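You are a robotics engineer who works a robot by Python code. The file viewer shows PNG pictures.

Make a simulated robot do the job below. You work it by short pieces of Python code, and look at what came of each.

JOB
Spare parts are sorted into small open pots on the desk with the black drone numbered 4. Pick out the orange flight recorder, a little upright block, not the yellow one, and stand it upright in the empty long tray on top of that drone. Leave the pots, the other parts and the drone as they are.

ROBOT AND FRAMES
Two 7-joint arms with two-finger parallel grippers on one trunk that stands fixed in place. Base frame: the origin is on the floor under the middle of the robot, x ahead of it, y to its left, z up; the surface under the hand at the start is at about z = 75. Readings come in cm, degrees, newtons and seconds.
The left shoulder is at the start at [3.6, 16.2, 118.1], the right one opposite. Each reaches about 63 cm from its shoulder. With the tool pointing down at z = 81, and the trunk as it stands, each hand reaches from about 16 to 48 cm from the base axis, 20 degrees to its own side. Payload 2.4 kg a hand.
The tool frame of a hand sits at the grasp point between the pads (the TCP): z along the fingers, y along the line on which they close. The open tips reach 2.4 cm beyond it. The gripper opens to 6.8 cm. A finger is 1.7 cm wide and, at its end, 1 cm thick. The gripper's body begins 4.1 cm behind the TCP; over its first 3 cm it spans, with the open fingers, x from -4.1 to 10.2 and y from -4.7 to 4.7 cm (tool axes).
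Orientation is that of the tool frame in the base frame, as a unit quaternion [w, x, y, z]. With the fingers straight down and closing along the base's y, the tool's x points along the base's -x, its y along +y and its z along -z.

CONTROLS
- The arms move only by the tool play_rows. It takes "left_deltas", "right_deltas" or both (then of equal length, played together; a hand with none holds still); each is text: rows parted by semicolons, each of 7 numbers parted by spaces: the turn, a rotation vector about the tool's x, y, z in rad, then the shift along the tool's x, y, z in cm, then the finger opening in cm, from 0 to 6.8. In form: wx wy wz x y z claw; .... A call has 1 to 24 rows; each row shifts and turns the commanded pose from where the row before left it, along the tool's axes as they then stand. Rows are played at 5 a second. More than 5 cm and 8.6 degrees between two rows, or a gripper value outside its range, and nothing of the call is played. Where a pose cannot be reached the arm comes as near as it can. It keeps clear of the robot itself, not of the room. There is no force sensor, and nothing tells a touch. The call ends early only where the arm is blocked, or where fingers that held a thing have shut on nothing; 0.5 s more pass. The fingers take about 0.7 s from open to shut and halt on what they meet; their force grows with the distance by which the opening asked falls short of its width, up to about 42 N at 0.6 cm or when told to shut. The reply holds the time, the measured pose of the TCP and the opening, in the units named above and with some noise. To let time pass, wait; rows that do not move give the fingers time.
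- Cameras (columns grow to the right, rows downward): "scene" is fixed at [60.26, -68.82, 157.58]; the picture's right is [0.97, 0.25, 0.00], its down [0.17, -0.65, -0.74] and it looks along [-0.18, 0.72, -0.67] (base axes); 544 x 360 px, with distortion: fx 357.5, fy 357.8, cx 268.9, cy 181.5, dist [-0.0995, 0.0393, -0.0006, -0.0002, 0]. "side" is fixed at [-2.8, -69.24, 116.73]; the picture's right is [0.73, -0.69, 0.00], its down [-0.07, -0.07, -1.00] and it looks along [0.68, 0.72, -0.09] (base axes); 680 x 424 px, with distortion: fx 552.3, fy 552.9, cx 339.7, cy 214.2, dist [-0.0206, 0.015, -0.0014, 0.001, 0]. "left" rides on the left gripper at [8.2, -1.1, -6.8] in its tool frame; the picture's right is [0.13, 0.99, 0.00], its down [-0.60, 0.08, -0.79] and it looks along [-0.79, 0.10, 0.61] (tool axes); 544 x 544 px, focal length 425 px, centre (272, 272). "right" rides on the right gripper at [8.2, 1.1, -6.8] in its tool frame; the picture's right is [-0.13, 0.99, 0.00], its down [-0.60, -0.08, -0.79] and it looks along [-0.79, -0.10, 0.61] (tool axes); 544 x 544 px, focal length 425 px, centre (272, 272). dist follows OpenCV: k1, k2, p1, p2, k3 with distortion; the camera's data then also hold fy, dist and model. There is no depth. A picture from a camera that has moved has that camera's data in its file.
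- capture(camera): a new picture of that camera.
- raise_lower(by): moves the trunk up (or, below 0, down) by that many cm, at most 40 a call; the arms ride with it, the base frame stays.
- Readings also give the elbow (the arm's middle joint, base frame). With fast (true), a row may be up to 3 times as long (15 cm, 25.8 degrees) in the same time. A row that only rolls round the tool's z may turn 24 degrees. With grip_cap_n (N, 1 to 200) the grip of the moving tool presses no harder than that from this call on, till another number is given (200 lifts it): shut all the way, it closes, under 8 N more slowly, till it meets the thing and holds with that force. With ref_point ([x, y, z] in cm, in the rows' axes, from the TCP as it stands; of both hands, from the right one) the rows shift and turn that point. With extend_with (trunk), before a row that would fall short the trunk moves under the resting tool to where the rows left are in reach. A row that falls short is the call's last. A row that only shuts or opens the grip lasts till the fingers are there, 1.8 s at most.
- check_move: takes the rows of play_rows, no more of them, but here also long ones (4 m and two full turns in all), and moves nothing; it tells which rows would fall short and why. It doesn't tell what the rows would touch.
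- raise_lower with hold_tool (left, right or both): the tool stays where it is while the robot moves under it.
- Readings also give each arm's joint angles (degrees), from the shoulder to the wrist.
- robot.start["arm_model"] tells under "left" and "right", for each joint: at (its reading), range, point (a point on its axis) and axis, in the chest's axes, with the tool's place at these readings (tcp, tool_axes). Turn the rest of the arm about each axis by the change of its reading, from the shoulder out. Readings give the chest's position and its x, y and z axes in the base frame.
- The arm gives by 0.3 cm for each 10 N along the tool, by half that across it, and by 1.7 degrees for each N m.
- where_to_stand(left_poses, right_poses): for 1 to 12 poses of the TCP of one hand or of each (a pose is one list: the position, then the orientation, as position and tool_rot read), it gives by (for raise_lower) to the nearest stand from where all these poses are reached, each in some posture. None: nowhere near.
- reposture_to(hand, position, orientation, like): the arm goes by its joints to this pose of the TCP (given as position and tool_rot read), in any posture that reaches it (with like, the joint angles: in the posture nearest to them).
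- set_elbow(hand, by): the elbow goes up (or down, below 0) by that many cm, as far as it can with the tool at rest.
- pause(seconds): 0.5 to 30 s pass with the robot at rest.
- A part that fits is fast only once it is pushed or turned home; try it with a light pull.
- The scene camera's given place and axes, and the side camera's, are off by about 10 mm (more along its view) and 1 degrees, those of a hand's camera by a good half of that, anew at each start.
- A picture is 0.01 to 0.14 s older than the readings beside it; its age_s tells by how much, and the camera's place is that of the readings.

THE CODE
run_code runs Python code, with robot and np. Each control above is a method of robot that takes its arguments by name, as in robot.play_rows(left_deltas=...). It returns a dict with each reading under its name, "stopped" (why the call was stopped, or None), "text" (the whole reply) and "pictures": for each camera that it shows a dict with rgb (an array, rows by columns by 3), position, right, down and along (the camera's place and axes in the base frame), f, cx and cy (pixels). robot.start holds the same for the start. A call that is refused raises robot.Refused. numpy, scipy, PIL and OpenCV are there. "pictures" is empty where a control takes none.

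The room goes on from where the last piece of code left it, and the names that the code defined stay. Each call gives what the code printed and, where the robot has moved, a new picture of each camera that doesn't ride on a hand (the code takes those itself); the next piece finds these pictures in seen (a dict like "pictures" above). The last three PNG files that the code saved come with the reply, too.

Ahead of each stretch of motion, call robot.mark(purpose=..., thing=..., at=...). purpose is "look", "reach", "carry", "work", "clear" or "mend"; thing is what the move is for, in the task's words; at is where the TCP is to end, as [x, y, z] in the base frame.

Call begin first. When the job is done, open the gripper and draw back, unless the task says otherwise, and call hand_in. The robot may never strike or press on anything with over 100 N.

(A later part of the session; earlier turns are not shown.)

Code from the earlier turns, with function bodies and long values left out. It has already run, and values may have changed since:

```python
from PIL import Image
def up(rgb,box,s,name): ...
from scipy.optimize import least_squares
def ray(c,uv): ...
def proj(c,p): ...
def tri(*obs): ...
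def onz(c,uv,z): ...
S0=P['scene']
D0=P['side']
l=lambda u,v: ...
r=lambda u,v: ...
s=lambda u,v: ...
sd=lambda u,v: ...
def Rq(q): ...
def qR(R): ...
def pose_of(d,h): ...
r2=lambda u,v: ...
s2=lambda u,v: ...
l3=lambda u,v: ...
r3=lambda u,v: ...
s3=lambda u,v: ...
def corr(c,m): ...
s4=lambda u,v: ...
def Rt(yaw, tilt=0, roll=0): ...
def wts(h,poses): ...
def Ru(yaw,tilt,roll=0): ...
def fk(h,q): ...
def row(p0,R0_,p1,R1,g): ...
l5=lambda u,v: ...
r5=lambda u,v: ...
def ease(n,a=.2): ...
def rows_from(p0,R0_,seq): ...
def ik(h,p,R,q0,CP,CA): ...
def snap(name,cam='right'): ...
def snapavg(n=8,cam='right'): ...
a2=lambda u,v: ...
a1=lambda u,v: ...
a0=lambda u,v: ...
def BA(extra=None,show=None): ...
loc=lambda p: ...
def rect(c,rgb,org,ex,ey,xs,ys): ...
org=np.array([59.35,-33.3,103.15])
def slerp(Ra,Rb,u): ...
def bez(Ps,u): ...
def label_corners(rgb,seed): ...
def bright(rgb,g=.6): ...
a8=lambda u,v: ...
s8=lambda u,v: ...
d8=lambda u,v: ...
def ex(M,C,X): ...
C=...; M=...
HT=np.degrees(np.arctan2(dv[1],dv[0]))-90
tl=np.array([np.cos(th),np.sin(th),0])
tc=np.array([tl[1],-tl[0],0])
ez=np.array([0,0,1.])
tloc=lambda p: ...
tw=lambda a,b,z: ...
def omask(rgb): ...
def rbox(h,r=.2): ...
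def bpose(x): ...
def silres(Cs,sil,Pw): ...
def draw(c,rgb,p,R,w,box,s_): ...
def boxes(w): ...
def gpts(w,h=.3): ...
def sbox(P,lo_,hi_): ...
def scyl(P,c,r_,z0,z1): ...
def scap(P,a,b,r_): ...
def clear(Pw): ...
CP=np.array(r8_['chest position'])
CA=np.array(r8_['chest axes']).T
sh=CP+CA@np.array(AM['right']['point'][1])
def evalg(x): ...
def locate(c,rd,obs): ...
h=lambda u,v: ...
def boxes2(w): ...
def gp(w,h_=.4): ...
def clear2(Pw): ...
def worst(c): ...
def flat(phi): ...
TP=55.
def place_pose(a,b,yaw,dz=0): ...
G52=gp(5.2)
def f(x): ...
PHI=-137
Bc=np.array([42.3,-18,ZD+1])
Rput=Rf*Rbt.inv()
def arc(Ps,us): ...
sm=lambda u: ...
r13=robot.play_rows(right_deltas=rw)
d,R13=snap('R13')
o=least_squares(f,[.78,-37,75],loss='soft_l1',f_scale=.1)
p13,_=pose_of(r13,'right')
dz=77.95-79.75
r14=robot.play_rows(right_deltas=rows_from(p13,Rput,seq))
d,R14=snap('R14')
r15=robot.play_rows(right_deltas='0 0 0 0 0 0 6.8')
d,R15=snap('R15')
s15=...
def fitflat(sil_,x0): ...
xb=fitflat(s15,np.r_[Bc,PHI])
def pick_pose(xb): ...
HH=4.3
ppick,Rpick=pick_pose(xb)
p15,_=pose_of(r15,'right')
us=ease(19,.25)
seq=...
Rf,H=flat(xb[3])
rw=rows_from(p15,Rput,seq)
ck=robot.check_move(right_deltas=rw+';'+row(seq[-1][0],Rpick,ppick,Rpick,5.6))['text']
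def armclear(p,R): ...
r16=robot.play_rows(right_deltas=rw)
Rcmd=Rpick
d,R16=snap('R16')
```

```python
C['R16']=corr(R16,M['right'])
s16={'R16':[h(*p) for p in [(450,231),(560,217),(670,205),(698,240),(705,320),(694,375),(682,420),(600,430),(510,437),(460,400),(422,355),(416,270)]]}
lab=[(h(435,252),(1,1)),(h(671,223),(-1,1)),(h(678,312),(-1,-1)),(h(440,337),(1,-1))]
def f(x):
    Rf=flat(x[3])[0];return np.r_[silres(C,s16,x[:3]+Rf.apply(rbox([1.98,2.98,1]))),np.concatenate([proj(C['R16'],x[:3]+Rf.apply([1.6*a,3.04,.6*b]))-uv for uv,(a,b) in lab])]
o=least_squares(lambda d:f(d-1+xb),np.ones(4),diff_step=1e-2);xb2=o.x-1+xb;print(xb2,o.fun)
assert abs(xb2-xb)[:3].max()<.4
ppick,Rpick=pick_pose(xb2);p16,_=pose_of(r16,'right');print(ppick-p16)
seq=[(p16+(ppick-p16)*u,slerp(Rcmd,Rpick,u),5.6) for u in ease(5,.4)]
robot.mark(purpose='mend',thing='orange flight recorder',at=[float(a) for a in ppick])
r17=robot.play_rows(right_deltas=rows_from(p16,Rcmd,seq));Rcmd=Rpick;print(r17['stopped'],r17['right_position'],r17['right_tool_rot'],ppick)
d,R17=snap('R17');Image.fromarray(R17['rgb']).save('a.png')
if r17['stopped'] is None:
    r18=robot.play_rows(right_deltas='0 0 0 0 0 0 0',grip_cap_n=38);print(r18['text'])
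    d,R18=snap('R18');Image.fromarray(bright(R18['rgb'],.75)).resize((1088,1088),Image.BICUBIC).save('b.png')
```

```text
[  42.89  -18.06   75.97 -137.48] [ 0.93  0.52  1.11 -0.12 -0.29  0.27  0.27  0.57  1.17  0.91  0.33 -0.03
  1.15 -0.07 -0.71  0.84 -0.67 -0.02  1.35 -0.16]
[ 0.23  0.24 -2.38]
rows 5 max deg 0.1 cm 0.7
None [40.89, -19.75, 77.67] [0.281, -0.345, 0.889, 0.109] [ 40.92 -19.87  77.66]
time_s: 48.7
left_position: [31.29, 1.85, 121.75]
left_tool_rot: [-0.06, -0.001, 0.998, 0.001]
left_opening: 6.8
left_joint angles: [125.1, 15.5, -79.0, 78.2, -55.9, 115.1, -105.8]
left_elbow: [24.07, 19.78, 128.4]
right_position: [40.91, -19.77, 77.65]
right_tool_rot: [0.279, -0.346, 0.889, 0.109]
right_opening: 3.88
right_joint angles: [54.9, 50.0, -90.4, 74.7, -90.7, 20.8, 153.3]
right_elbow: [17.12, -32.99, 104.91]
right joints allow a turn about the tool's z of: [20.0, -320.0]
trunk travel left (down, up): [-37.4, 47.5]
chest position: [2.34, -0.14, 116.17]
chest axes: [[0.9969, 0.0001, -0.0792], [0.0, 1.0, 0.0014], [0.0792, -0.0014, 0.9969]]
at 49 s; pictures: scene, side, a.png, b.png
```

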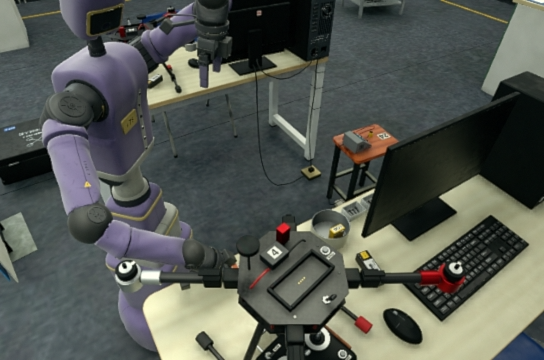

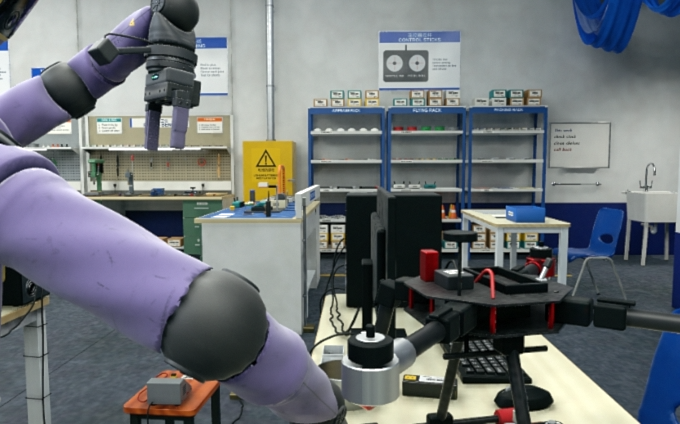

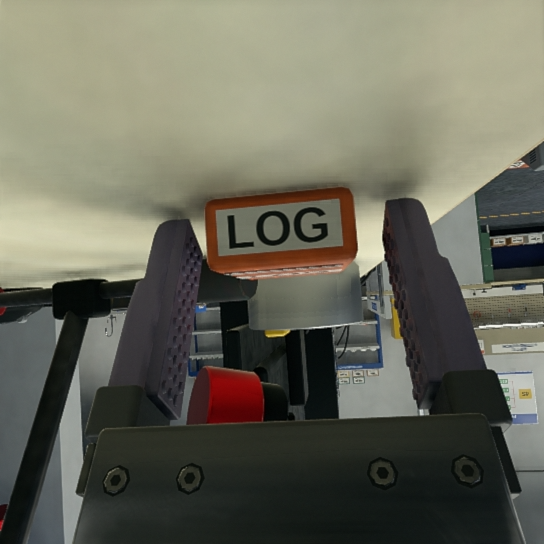

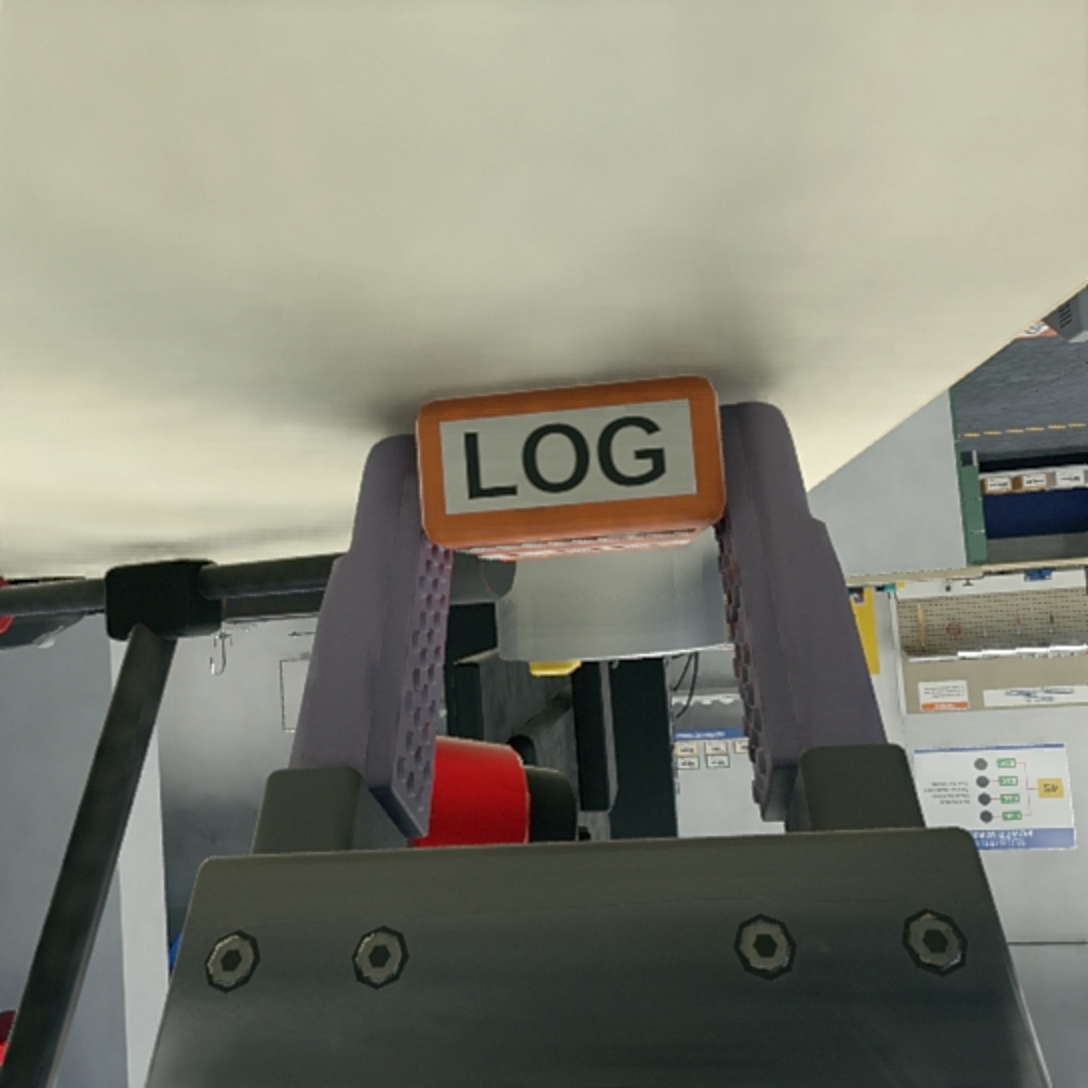

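```python
C['R18']=corr(R18,M['right']);p18,R18t=pose_of(r18,'right')
lab=[(h(440,422),(1,1)),(h(689,398),(-1,1)),(h(697,492),(-1,-1)),(h(447,515),(1,-1))]
def f(x): return np.r_[np.concatenate([proj(C['R18'],x+flat(xb2[3])[0].apply([1.6*a,3.04,.6*b]))-uv for uv,(a,b) in lab])]
o=least_squares(f,xb2[:3]);print(o.x,o.fun)
Rbt=Rpick.inv()*flat(xb2[3])[0];pbt=R18t.inv().apply(o.x-p18);print(pbt)
Bt=pbt+Rbt.apply(rbox([2,3,1]));Gc=np.vstack([gp(3.9),Bt])
Rfin=Ru(HT-3,TP);print((Rfin*Rbt).apply([0,1,0]))
pfin=tw(0,1.2,101.83+3)-Rfin.apply(pbt);print(pfin,tloc(pfin),{k:round(float(v),2) for k,v in clear(pfin+Rfin.apply(G52)).items()})
us=ease(24,.2)
Pp=arc([p18,p18+[0,1,10],[42,-16,98],[39,-17,118],[52,-22,120],pfin+[0,0,9],pfin+[0,0,3.2]],us)
lin=lambda u:np.interp(u,[0,.04,.12,.8,.92,1],[0,.005,.06,.94,1,1])
seq=[(p,slerp(Rpick,Rfin,lin(u)),0) for p,u in zip(Pp,us)]
q=np.array(r18['right_joint angles'])
for p,R,g in seq:
    q,e=ik('right',p,R,q,CP,CA);print(p,worst(clear2(p+R.apply(Gc))),'edge %.1f'%(-37-(p+R.apply(pbt))[:2]@[-.707,.707]),armclear(p,R),q.round())
rw=rows_from(p18,Rpick,seq);print(robot.check_move(right_deltas=rw)['text'])
```

```text
[ 42.71 -18.16  75.96] [ 0.25 -0.12  0.14  0.27 -0.01  0.56 -0.39 -0.73]
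[-1.01 -0.03  2.77]
[0. 0. 1.]
[ 58.67 -31.37 107.25] [ -1.69   1.26 107.25] {'gps': 0.78, 'box': 2.57, 'red': 0.47, 'wall': 2.41, 'switch': 5.97}
[ 40.91 -19.71  78.26] desk 0.7 edge 6.0 [6.6, 4.7, 3.7, 3.4, 3.5, 4.0, 5.8] [ 56.  50. -90.  75. -90.  22. 153.]
[ 40.92 -19.57  79.44] desk 1.8 edge 5.9 [6.5, 4.7, 3.6, 3.2, 3.4, 3.8, 5.5] [ 57.  52. -91.  78. -94.  23. 157.]
[ 40.95 -19.35  81.19] desk 3.4 edge 5.7 [6.6, 5.1, 3.8, 3.1, 3.2, 3.7, 5.4] [ 60.  54. -91.  83. -99.  27. 163.]
[ 41.   -19.05  83.51] fold 5.2 edge 5.5 [6.8, 6.0, 4.6, 3.5, 3.1, 3.7, 5.4] [  64.   56.  -91.   89. -105.   32.  167.]
[ 41.06 -18.71  86.23] fold 5.0 edge 5.3 [7.7, 7.6, 6.3, 4.8, 3.8, 3.7, 5.7] [  69.   57.  -91.   94. -109.   40.  169.]
[ 41.15 -18.42  88.97] fold 5.1 edge 5.2 [9.4, 9.4, 8.5, 6.9, 5.4, 4.4, 5.8] [  74.   57.  -92.   99. -111.   49.  168.]
[ 41.28 -18.19  91.7 ] fold 5.5 edge 5.1 [11.1, 11.1, 10.9, 9.2, 7.3, 5.6, 5.8] [  80.   56.  -92.  102. -112.   57.  165.]
[ 41.45 -18.05  94.44] arm 4.9 edge 5.2 [12.7, 12.7, 12.7, 11.5, 9.3, 7.0, 5.8] [  85.   55.  -92.  104. -112.   65.  162.]
[ 41.71 -17.99  97.18] arm 5.6 edge 5.4 [14.6, 14.6, 14.6, 13.8, 11.2, 8.4, 5.8] [  90.   53.  -92.  105. -111.   72.  157.]
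[ 42.06 -18.04  99.9 ] fold 6.0 edge 5.7 [16.2, 16.2, 16.2, 15.8, 13.0, 9.7, 5.7] [  95.   51.  -92.  106. -111.   79.  152.]
[ 42.55 -18.22 102.6 ] fold 5.9 edge 6.3 [17.6, 17.6, 17.6, 17.6, 14.6, 10.8, 5.9] [  99.   49.  -92.  105. -110.   84.  145.]
[ 43.21 -18.55 105.25] fold 5.5 edge 7.1 [19.0, 19.0, 19.0, 19.0, 15.9, 12.0, 6.5] [ 103.   47.  -92.  103. -110.   88.  138.]
[ 44.08 -19.06 107.8 ] fold 5.3 edge 8.2 [20.1, 20.1, 20.1, 20.1, 17.1, 13.0, 7.5] [ 107.   45.  -93.  100. -111.   92.  130.]
[ 45.21 -19.78 110.2 ] fold 5.5 edge 9.7 [21.0, 21.0, 21.0, 21.0, 17.9, 14.0, 8.5] [ 111.   43.  -94.   97. -112.   93.  121.]
[ 46.63 -20.76 112.34] fold 6.2 edge 11.6 [21.4, 21.4, 21.4, 21.4, 18.6, 14.8, 9.4] [ 113.   42.  -95.   92. -114.   93.  111.]
[ 48.34 -22.01 114.07] red 5.1 edge 13.8 [21.2, 21.2, 21.2, 21.2, 18.9, 15.4, 10.2] [ 115.   40.  -97.   87. -117.   91.  100.]
[ 50.3  -23.51 115.26] red 4.2 edge 16.5 [20.3, 20.3, 20.3, 20.3, 18.9, 15.6, 10.8] [ 116.   39.  -99.   82. -120.   87.   90.]
[ 52.39 -25.21 115.81] red 4.5 edge 19.3 [18.8, 18.8, 18.8, 18.8, 18.5, 15.4, 11.0] [ 116.   38. -101.   76. -123.   81.   80.]
[ 54.45 -27.01 115.67] gps 4.2 edge 22.1 [16.9, 16.9, 16.9, 16.9, 16.9, 15.3, 11.4] [ 114.   37. -102.   68. -124.   75.   73.]
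[ 56.35 -28.81 114.85] gps 4.5 edge 24.8 [14.6, 14.6, 14.6, 14.6, 14.6, 14.5, 11.7] [ 112.   35. -102.   60. -124.   68.   67.]
[ 57.69 -30.2  113.56] gps 4.7 edge 26.8 [12.4, 12.4, 12.4, 12.4, 12.4, 12.4, 11.8] [ 109.   33. -103.   52. -124.   63.   63.]
[ 58.4  -31.02 112.18] gps 3.5 edge 27.9 [10.7, 10.7, 10.7, 10.7, 10.7, 10.7, 10.5] [ 107.   32. -103.   48. -124.   59.   61.]
[ 58.64 -31.33 111.06] gps 2.9 edge 28.3 [9.6, 9.6, 9.6, 9.6, 9.6, 9.6, 9.5] [ 105.   31. -103.   46. -124.   58.   61.]
[ 58.67 -31.37 110.45] gps 2.4 edge 28.3 [9.1, 9.1, 9.1, 9.1, 9.1, 9.1, 9.0] [ 105.   32. -103.   46. -125.   57.   62.]
rows 24 max deg 8.2 cm 2.7
every row is in reach
at 49 s; pictures: scene, side
```

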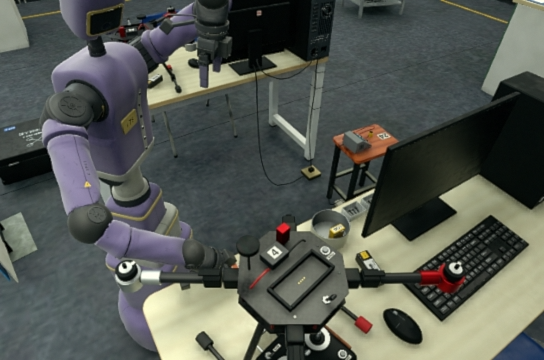

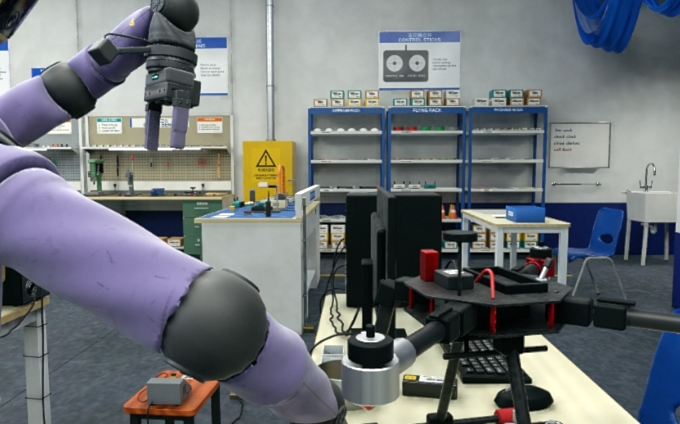

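```python
Rfin=Ru(HT-3,TP);pfin=tw(.4,1.1,101.83+3)-Rfin.apply(pbt);print({k:round(float(v),2) for k,v in clear(pfin+Rfin.apply(G52)).items()},clear(pfin+Rfin.apply(Bt))['wall'])
Pp=arc([p18,p18+[0,1,10],[42.5,-16.5,98],[39.5,-17.5,118],[52,-22,120],pfin+[0,0,9],pfin+[0,0,2.8]],us)
seq=[(p,slerp(Rpick,Rfin,lin(u)),0) for p,u in zip(Pp,us)]
print([worst(clear2(p+R.apply(Gc))) for p,R,g in seq])
rw=rows_from(p18,Rpick,seq);ck=robot.check_move(right_deltas=rw)['text'];assert 'every' in ck
robot.mark(purpose='carry',thing='orange flight recorder',at=[float(a) for a in pfin])
r19=robot.play_rows(right_deltas=rw);print(r19['text'],seq[-1][0],qR(Rfin));Rcmd=Rfin
d,R19=snap('R19');Image.fromarray(bright(R19['rgb'])).resize((1088,1088),Image.BICUBIC).save('a.png')
D19=robot.capture(camera='side')['pictures']['side'];up(bright(D19['rgb']),(410,160,570,310),6,'b.png')
```

```text
{'gps': 0.89, 'box': 2.57, 'red': 0.65, 'wall': 2.43, 'switch': 5.64} 0.727165744008129
['desk 0.7', 'desk 1.8', 'desk 3.4', 'fold 5.2', 'fold 4.9', 'fold 5.0', 'fold 5.3', 'arm 4.6', 'arm 5.4', 'fold 5.6', 'fold 5.5', 'fold 5.1', 'fold 4.9', 'fold 5.3', 'plate 5.9', 'red 4.8', 'red 4.0', 'gps 4.5', 'gps 4.2', 'gps 4.7', 'gps 4.3', 'gps 3.2', 'wall 2.6', 'wall 2.0']
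rows 24 max deg 8.2 cm 2.8
time_s: 54.5
left_position: [31.3, 1.83, 121.75]
left_tool_rot: [-0.06, -0.001, 0.998, 0.001]
left_opening: 6.8
left_joint angles: [125.2, 15.5, -78.9, 78.3, -55.7, 115.1, -105.5]
left_elbow: [23.71, 20.0, 128.85]
right_position: [58.97, -31.53, 110.31]
right_tool_rot: [0.137, 0.848, -0.258, 0.443]
right_opening: 3.88
right_joint angles: [105.4, 33.0, -104.3, 49.5, -125.6, 57.5, 64.1]
right_elbow: [24.82, -27.06, 119.55]
right joints allow a turn about the tool's z of: [120.0, -240.0]
trunk travel left (down, up): [-37.4, 47.5]
chest position: [2.42, -0.04, 116.09]
chest axes: [[0.9968, 0.0001, -0.0803], [0.0, 1.0, 0.0013], [0.0803, -0.0013, 0.9968]] [ 58.96 -31.67 110.05] [0.13488713548323006, 0.8483202417630635, -0.259115776421623, 0.44160756617794233]
at 54 s; pictures: scene, side, a.png, b.png
```

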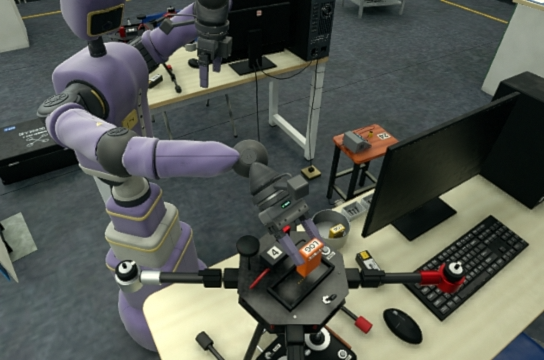

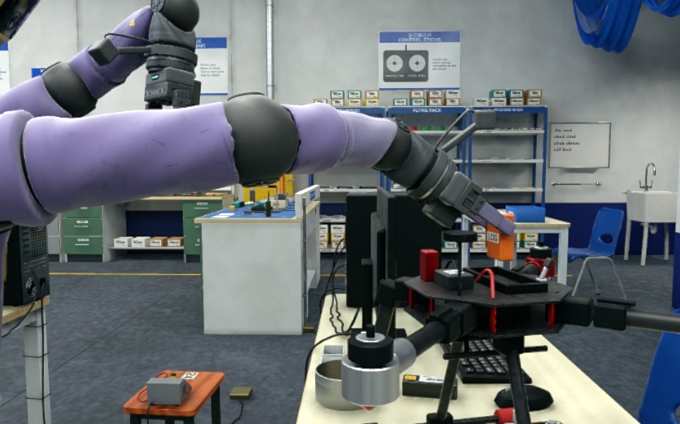

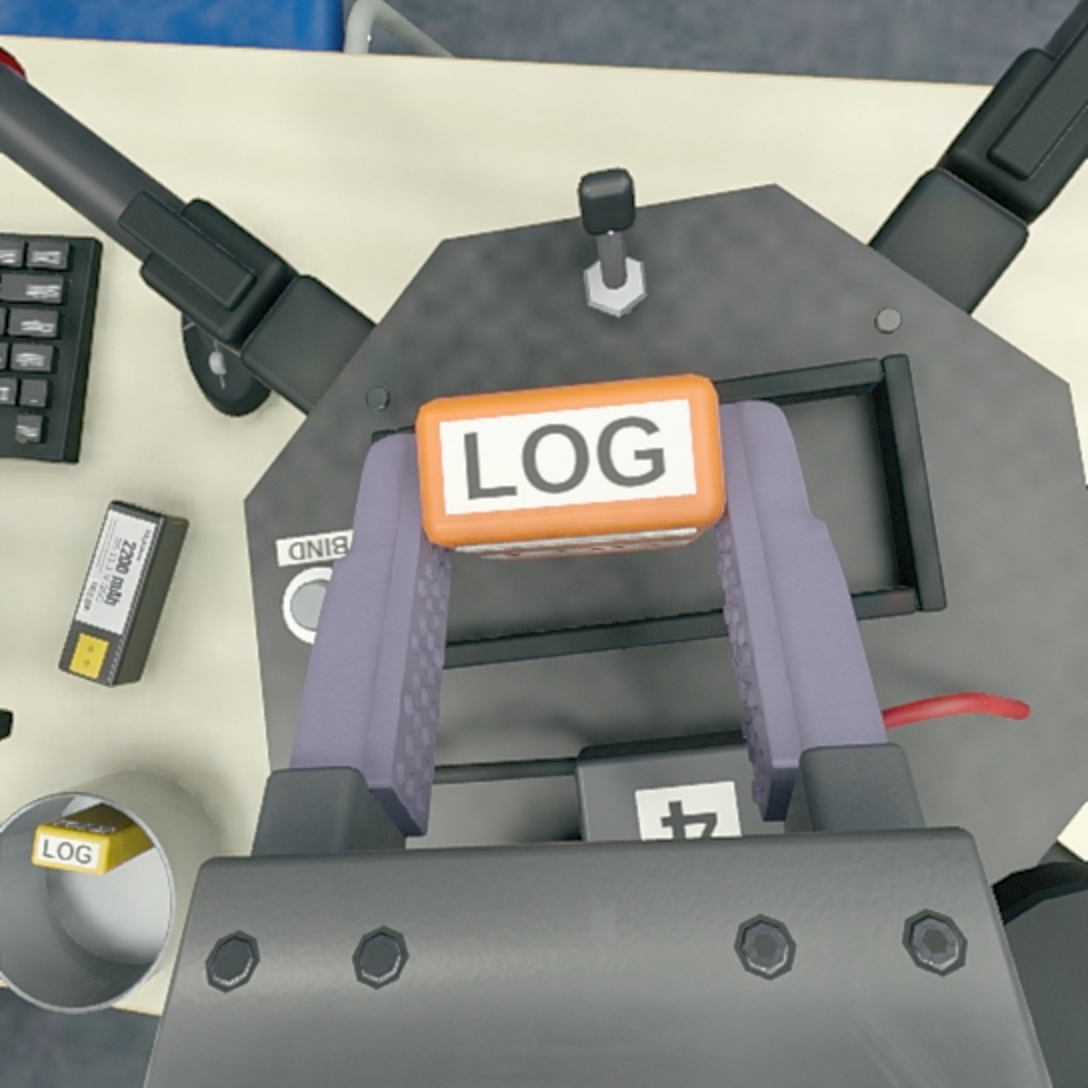

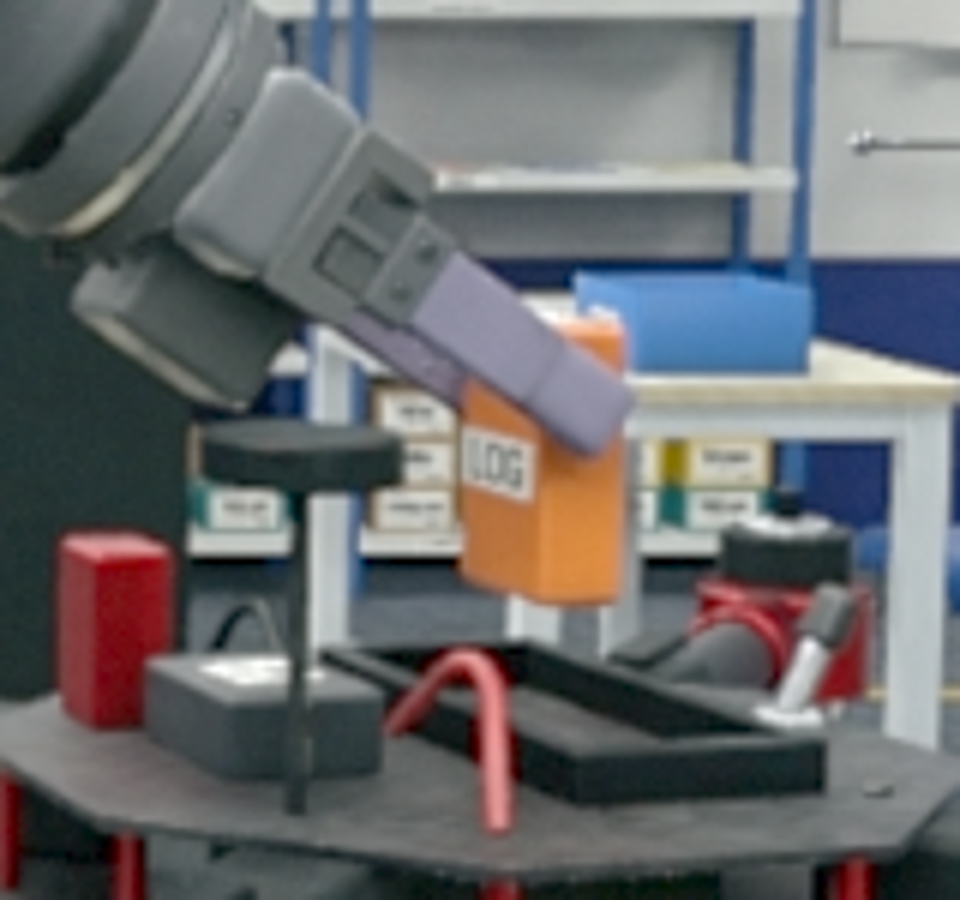

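```python
C['R19'],p19,R19t=locate(R19,r19,[('led1',h(888.5,320),.5),('led2',h(377.5,397),.5),('switch',h(616,286),.8),('trayC',h(947,609),1),('trayB',h(906,353),1)])
Bw=p19+R19t.apply(pbt);print(tloc(p19),tloc(Bw),(R19t*Rbt).apply([0,1,0]))
dd=lambda u,v:(410+u/6,160+v/6)
sD={'D':[dd(*p) for p in [(460,420),(460,560),(500,593),(580,605),(620,560),(622,480),(585,319)]]}
for z in (-.3,-.15,0,.15):print(z,np.array(silres(C,sD,p19+[0,0,z]+R19t.apply(Bt))))
# tray floor height: foot of the outer wall corner in the side picture, inner wall foot in the hand picture
for z in (101.7,101.8,101.9):
    print(z,(proj(C['D'],tw(-2.75,-5.92,z))-[410,160])*6,tloc(onz(C['R19'],h(885,490),z)),tloc(onz(C['R'],proj(C['R'],org+1.12*tc+3*tl),z)))
```

```text
locate [-0.01 -0.07  0.09 -0.01 -0.01 -0.04] [-0.06 -0.    0.12 -0.14 -0.48 -0.11 -0.29  0.07  0.81  0.28]
[ -1.32   1.21 110.4 ] [  0.37   1.14 107.99] [-0.    0.01  1.  ]
-0.3 [-1.51 -1.18 -0.07  0.67  1.77  1.69  0.14]
-0.15 [-1.52 -1.18 -1.14 -0.5   1.78  1.7   1.28]
0 [-1.53 -1.19 -2.22 -1.67  1.79  1.71  2.42]
0.15 [-1.53 -1.4  -3.3  -2.83  1.79  1.71  3.57]
101.7 [576.41 812.95] [ -0.    -5.39 101.7 ] [  2.54   3.59 101.7 ]
101.8 [576.53 807.92] [ -0.01  -5.36 101.8 ] [  2.43   3.55 101.8 ]
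101.9 [576.65 802.88] [ -0.02  -5.33 101.9 ] [  2.33   3.5  101.9 ]
at 54 s; pictures: none, as the robot has not moved
```

```python
seq=[(p19+np.array([0,0,-3.02])*u,Rfin,0) for u in (.09,.28,.52,.74,.89,.97,1)]
robot.mark(purpose='carry',thing='orange flight recorder',at=[float(a) for a in seq[-1][0]])
r20=robot.play_rows(right_deltas=rows_from(p19,Rfin,seq));print(r20['stopped'],r20['right_position'],r20['right_tool_rot'],r20['right_opening'])
d,R20=snap('R20');Image.fromarray(bright(R20['rgb'])).resize((1088,1088),Image.BICUBIC).save('a.png')
D20=robot.capture(camera='side')['pictures']['side'];up(bright(D20['rgb']),(410,190,570,310),7,'b.png')
```

```text
rows 7 max deg 0.0 cm 0.7
None [58.94, -31.66, 107.25] [0.137, 0.848, -0.258, 0.442] 3.88
at 56 s; pictures: scene, side, a.png, b.png
```

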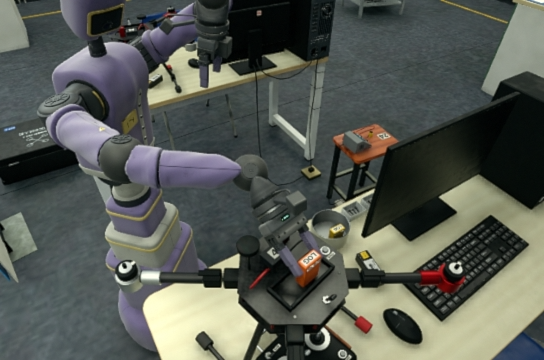

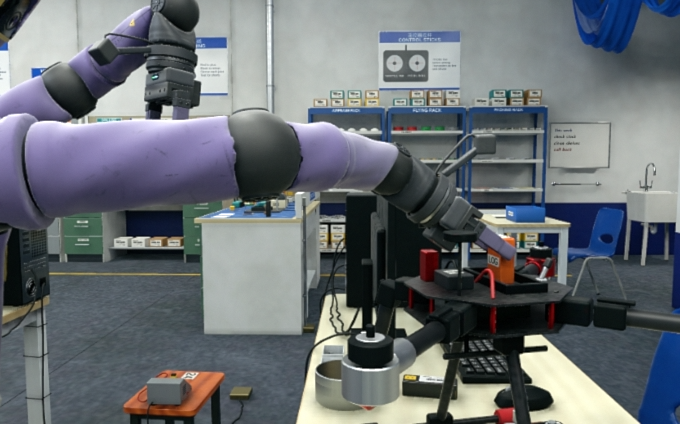

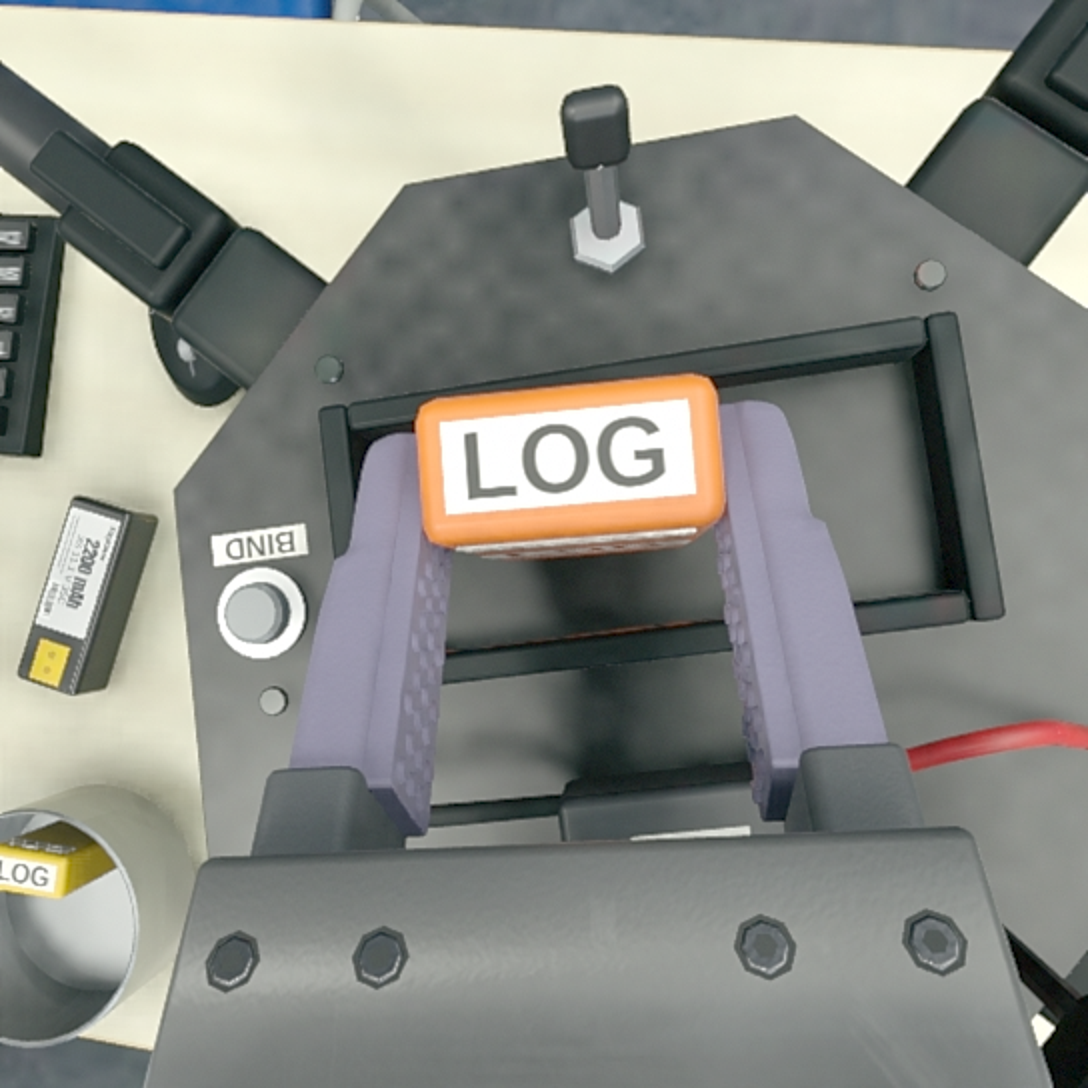

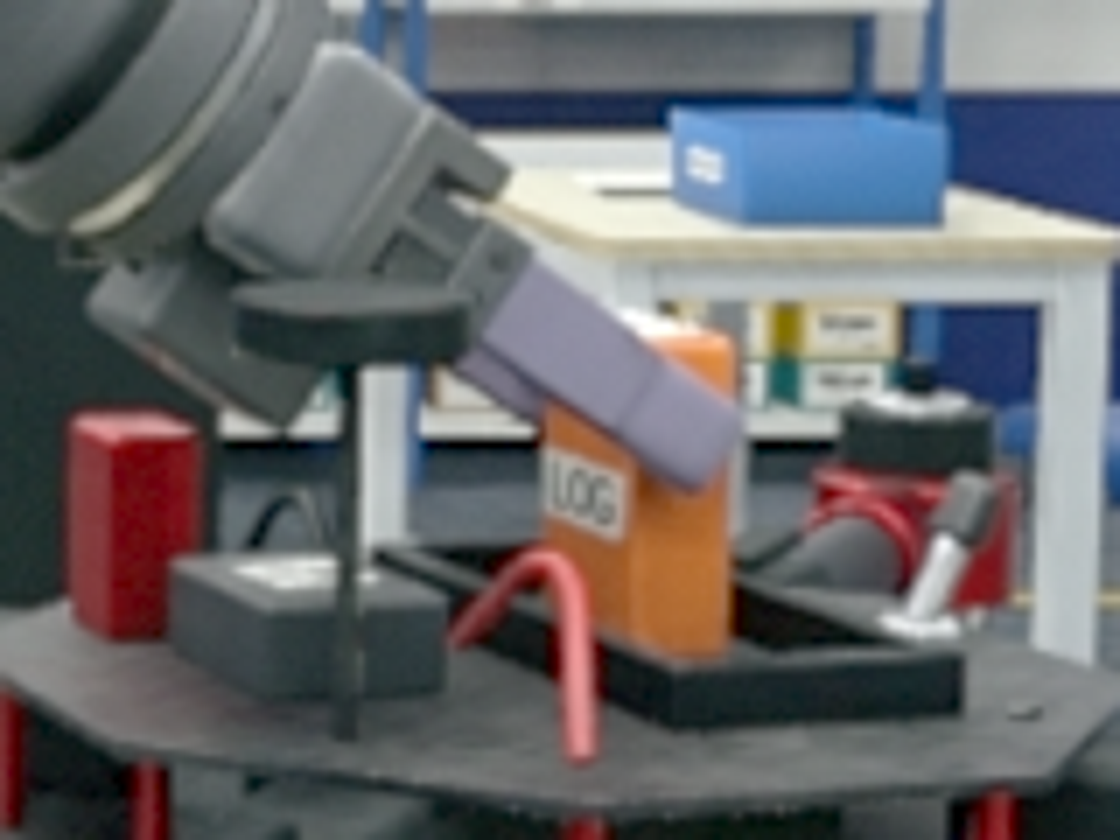

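```python
C['R20'],p20,R20t=locate(R20,r20,[('led1',h(931,274),.5),('led2',h(329,368),.5),('led3',h(272,701),.5),('switch',h(608,235),.8),('trayC',h(1005,617),1),('trayB',h(956,310),1),('trayA',h(317,409),1)])
print(tloc(p20+R20t.apply(pbt)),worst(clear(p20+R20t.apply(gp(5.4)))))
robot.mark(purpose='clear',thing='orange flight recorder',at=[float(a) for a in p20])
r21=robot.play_rows(right_deltas='0 0 0 0 0 0 5.4');print(r21['stopped'],r21['right_position'],r21['right_opening'])
d,R21=snap('R21');Image.fromarray(bright(R21['rgb'])).resize((1088,1088),Image.BICUBIC).save('a.png')
D21=robot.capture(camera='side')['pictures']['side'];up(bright(D21['rgb']),(410,190,570,310),7,'b.png')
pe=np.array([47,-27,123.])
us=ease(12,.35);seq=[(p,Rfin,5.4 if u<.35 else 6.8) for p,u in zip(arc([p20,p20+[-.7,.5,6],p20+[-4,2.5,11],pe],us),us)]
Bw=p20+R20t.apply(pbt);RBw=R20t*Rbt
for p,R,g in seq:
    Pw=p+R.apply(gp(g));print(p,worst(clear2(Pw)),'block %.1f'%sbox(RBw.inv().apply(Pw-Bw),[-2,-3,-1],[2,3,1]).min())
rw=rows_from(p20,Rfin,seq);print(robot.check_move(right_deltas=rw)['text'])
```

```text
locate [-0.03 -0.14  0.01 -0.    0.03  0.02] [-0.15 -0.47 -0.16  0.46 -0.34 -0.07 -0.57  0.39  0.2   0.01  0.44  0.41
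  1.38 -0.76]
[  0.43   0.95 104.85] red 0.7
None [58.94, -31.61, 107.21] 5.39
[ 58.83 -31.75 107.83] gps 0.9 block 0.7
[ 58.63 -31.62 108.95] gps 1.3 block 0.7
[ 58.21 -31.36 110.6 ] gps 2.3 block 0.9
[ 57.39 -30.91 112.69] gps 3.5 block 3.0
[ 56.26 -30.35 114.73] gps 4.7 block 5.4
[ 54.87 -29.73 116.6 ] gps 5.6 block 7.7
[ 53.29 -29.1  118.3 ] gps 7.0 block 10.0
[ 51.56 -28.46 119.84] gps 8.5 block 12.3
[ 49.79 -27.86 121.18] gps 9.9 block 14.4
[ 48.42 -27.42 122.12] gps 10.8 block 16.0
[ 47.48 -27.14 122.71] gps 11.6 block 17.1
[ 47. -27. 123.] gps 11.9 block 17.6
rows 12 max deg 0.0 cm 2.4
every row is in reach
at 57 s; pictures: scene, side, a.png, b.png
```

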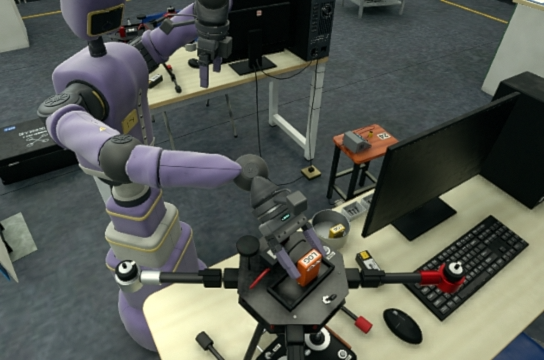

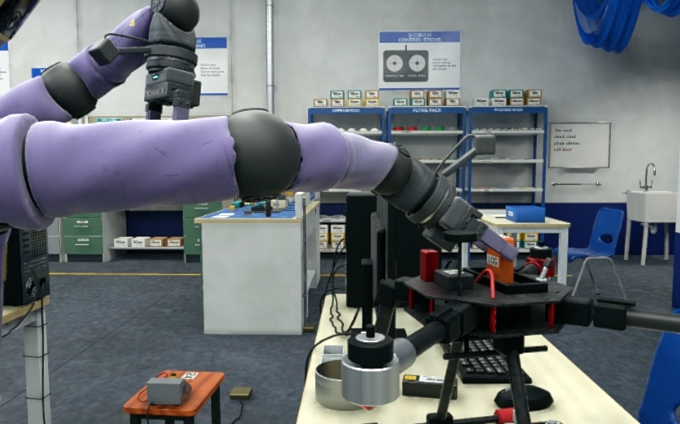

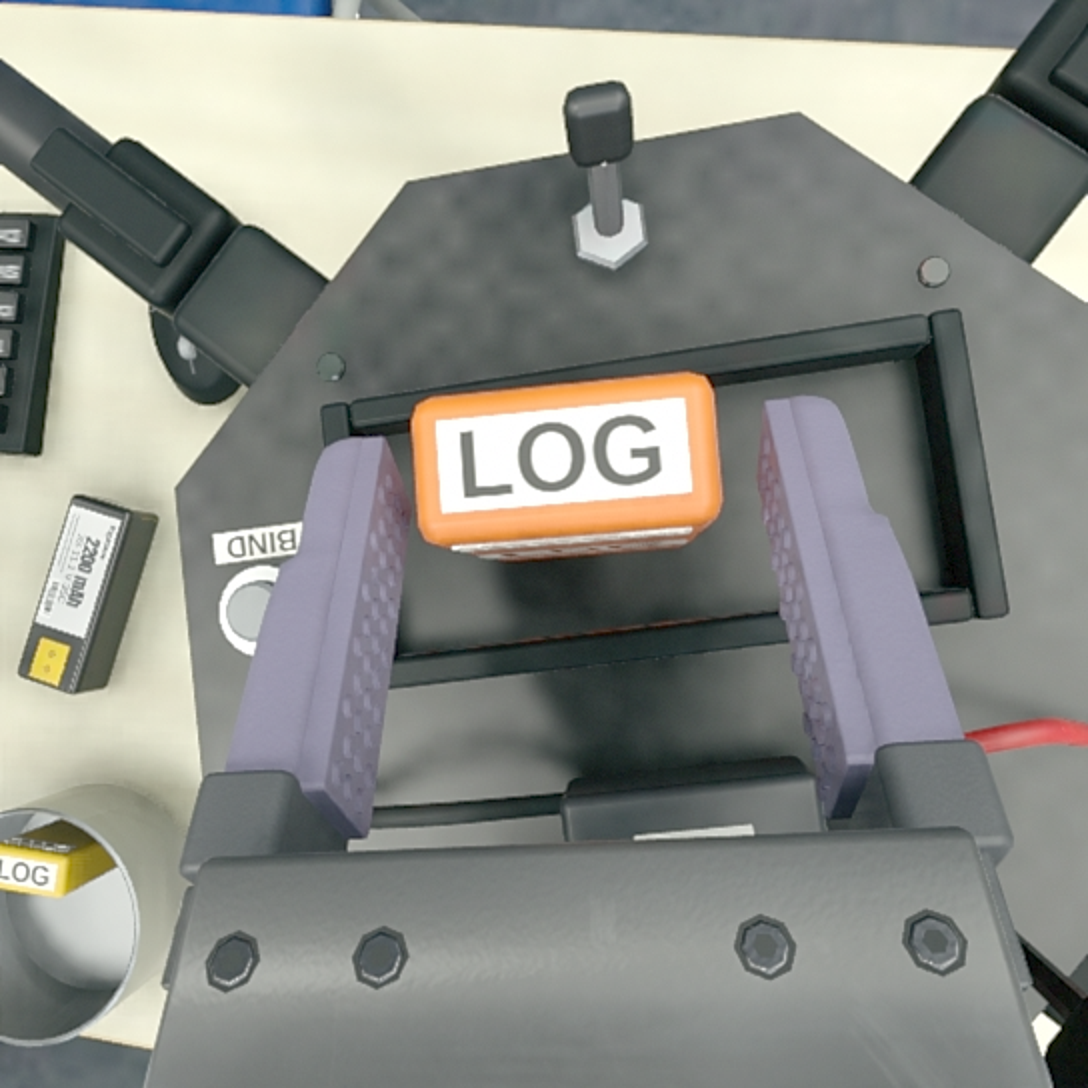

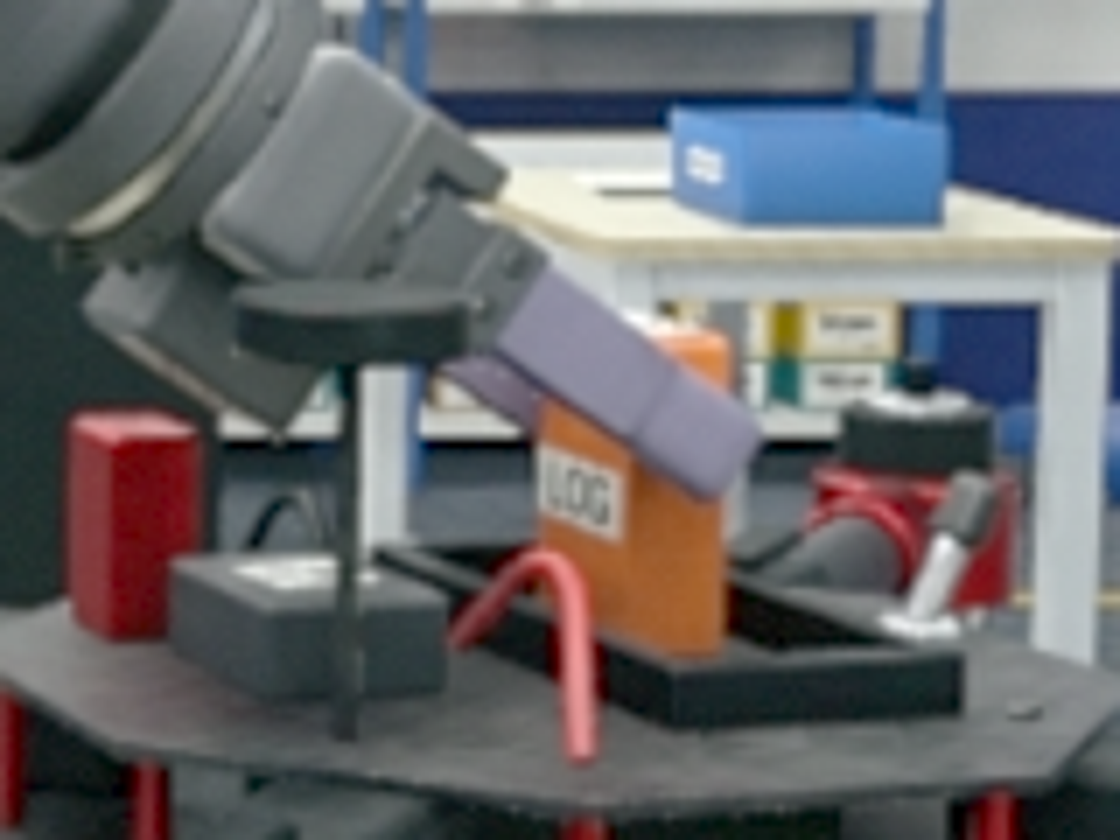

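```python
robot.mark(purpose='clear',thing='orange flight recorder',at=[47,-27,123])
r22=robot.play_rows(right_deltas=rw);print(r22['stopped'],r22['right_position'],r22['right_opening'])
S22=robot.capture(camera='scene')['pictures']['scene'];D22=robot.capture(camera='side')['pictures']['side'];d,R22=snap('R22')
Image.fromarray(bright(np.vstack([S0['rgb'][180:360,100:480],S22['rgb'][180:360,100:480]]),.75)).resize((1140,1080),Image.BICUBIC).save('a.png')
Image.fromarray(bright(np.vstack([D0['rgb'][220:424,300:680],D22['rgb'][220:424,300:680]]),.75)).resize((1140,1224),Image.BICUBIC).save('b.png')
Image.fromarray(bright(R22['rgb'])).save('c.png')
```

```text
None [47.02, -26.76, 122.97] 6.8
at 60 s; pictures: scene, side, a.png, b.png, c.png
```

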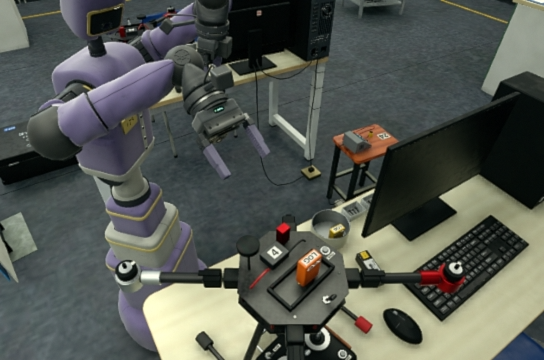

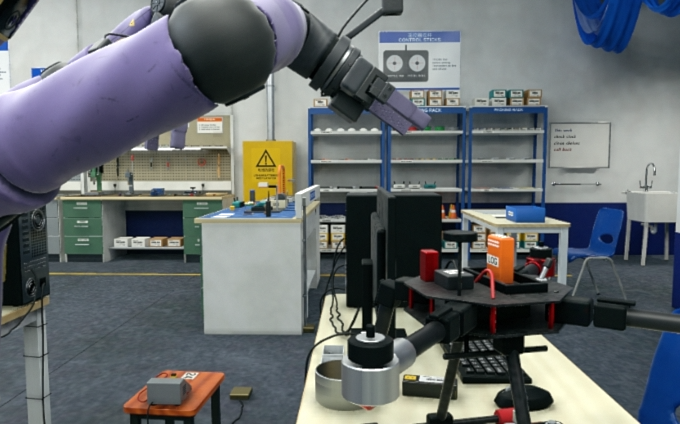

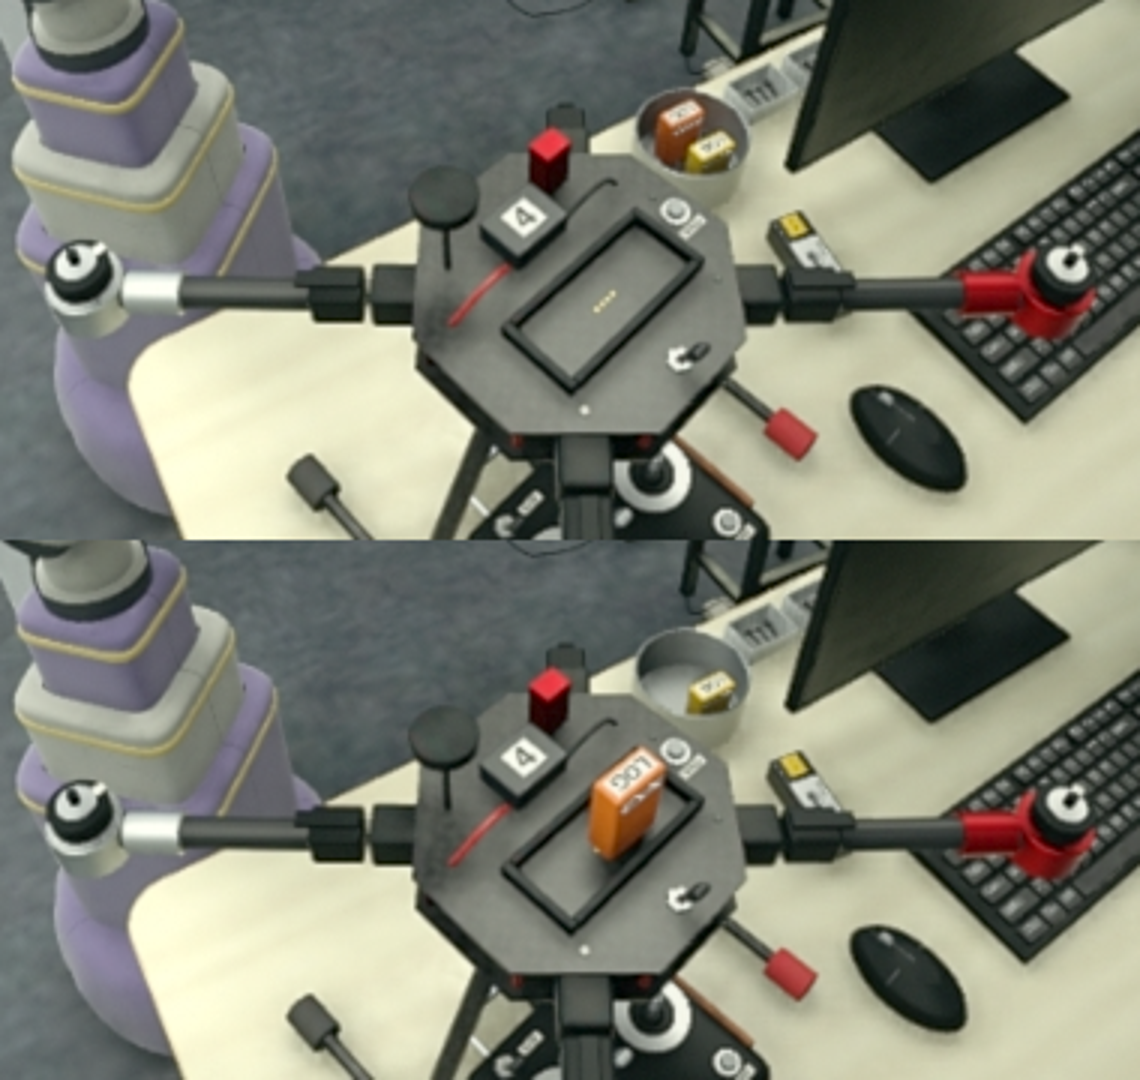

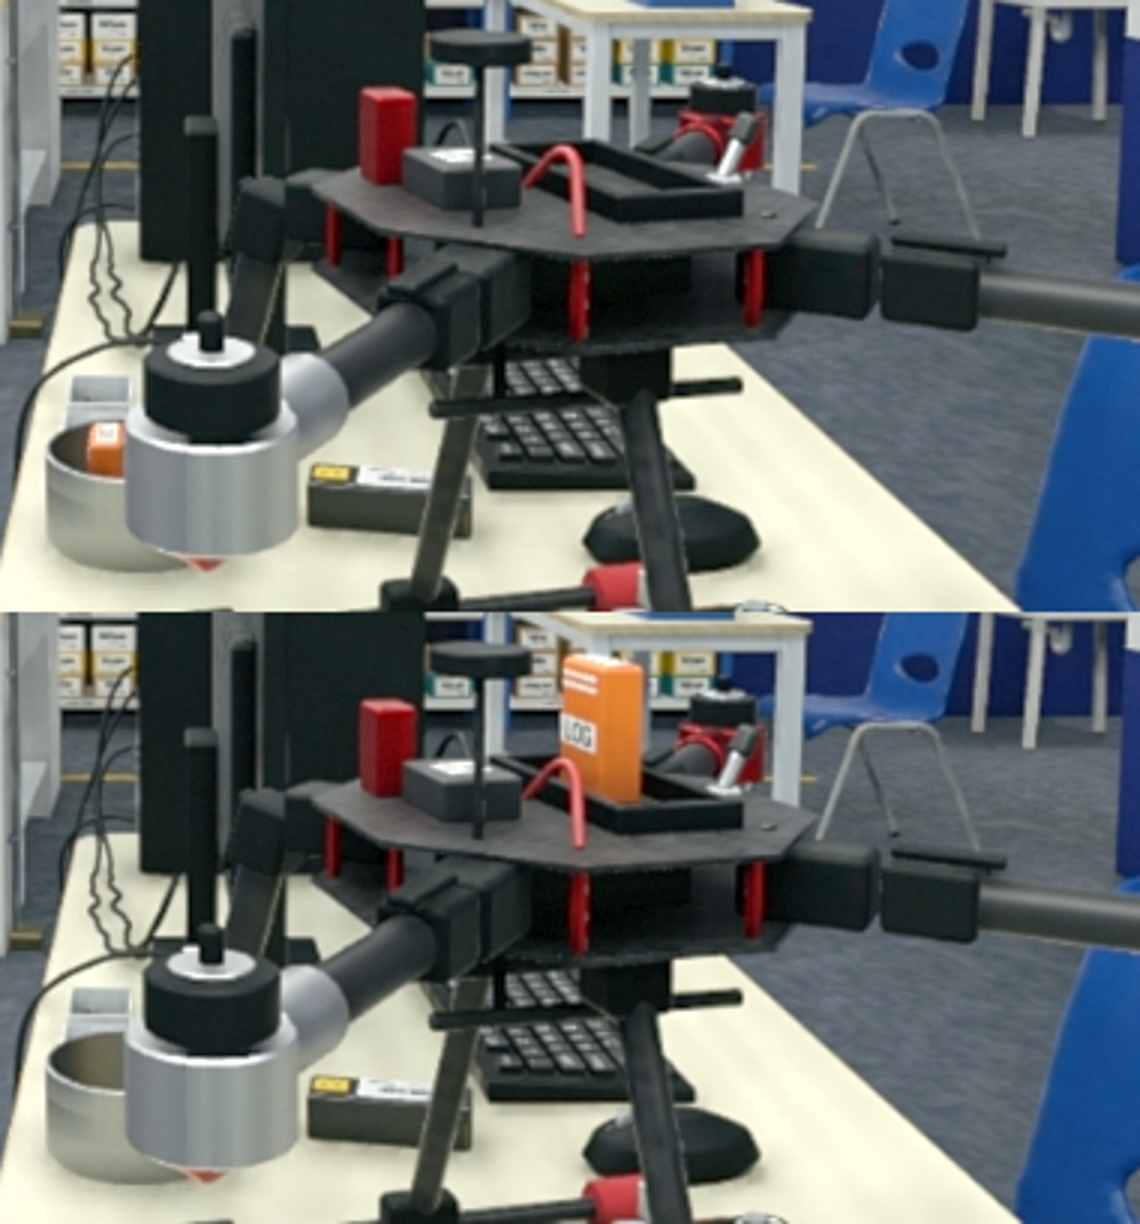

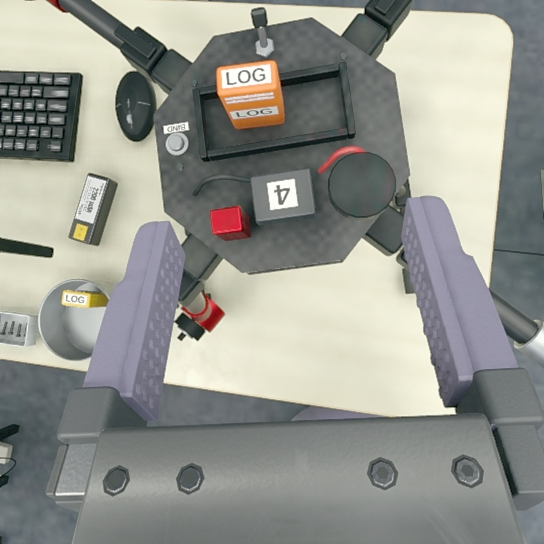

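Request:
hand_in()

```text
Handed in.
```

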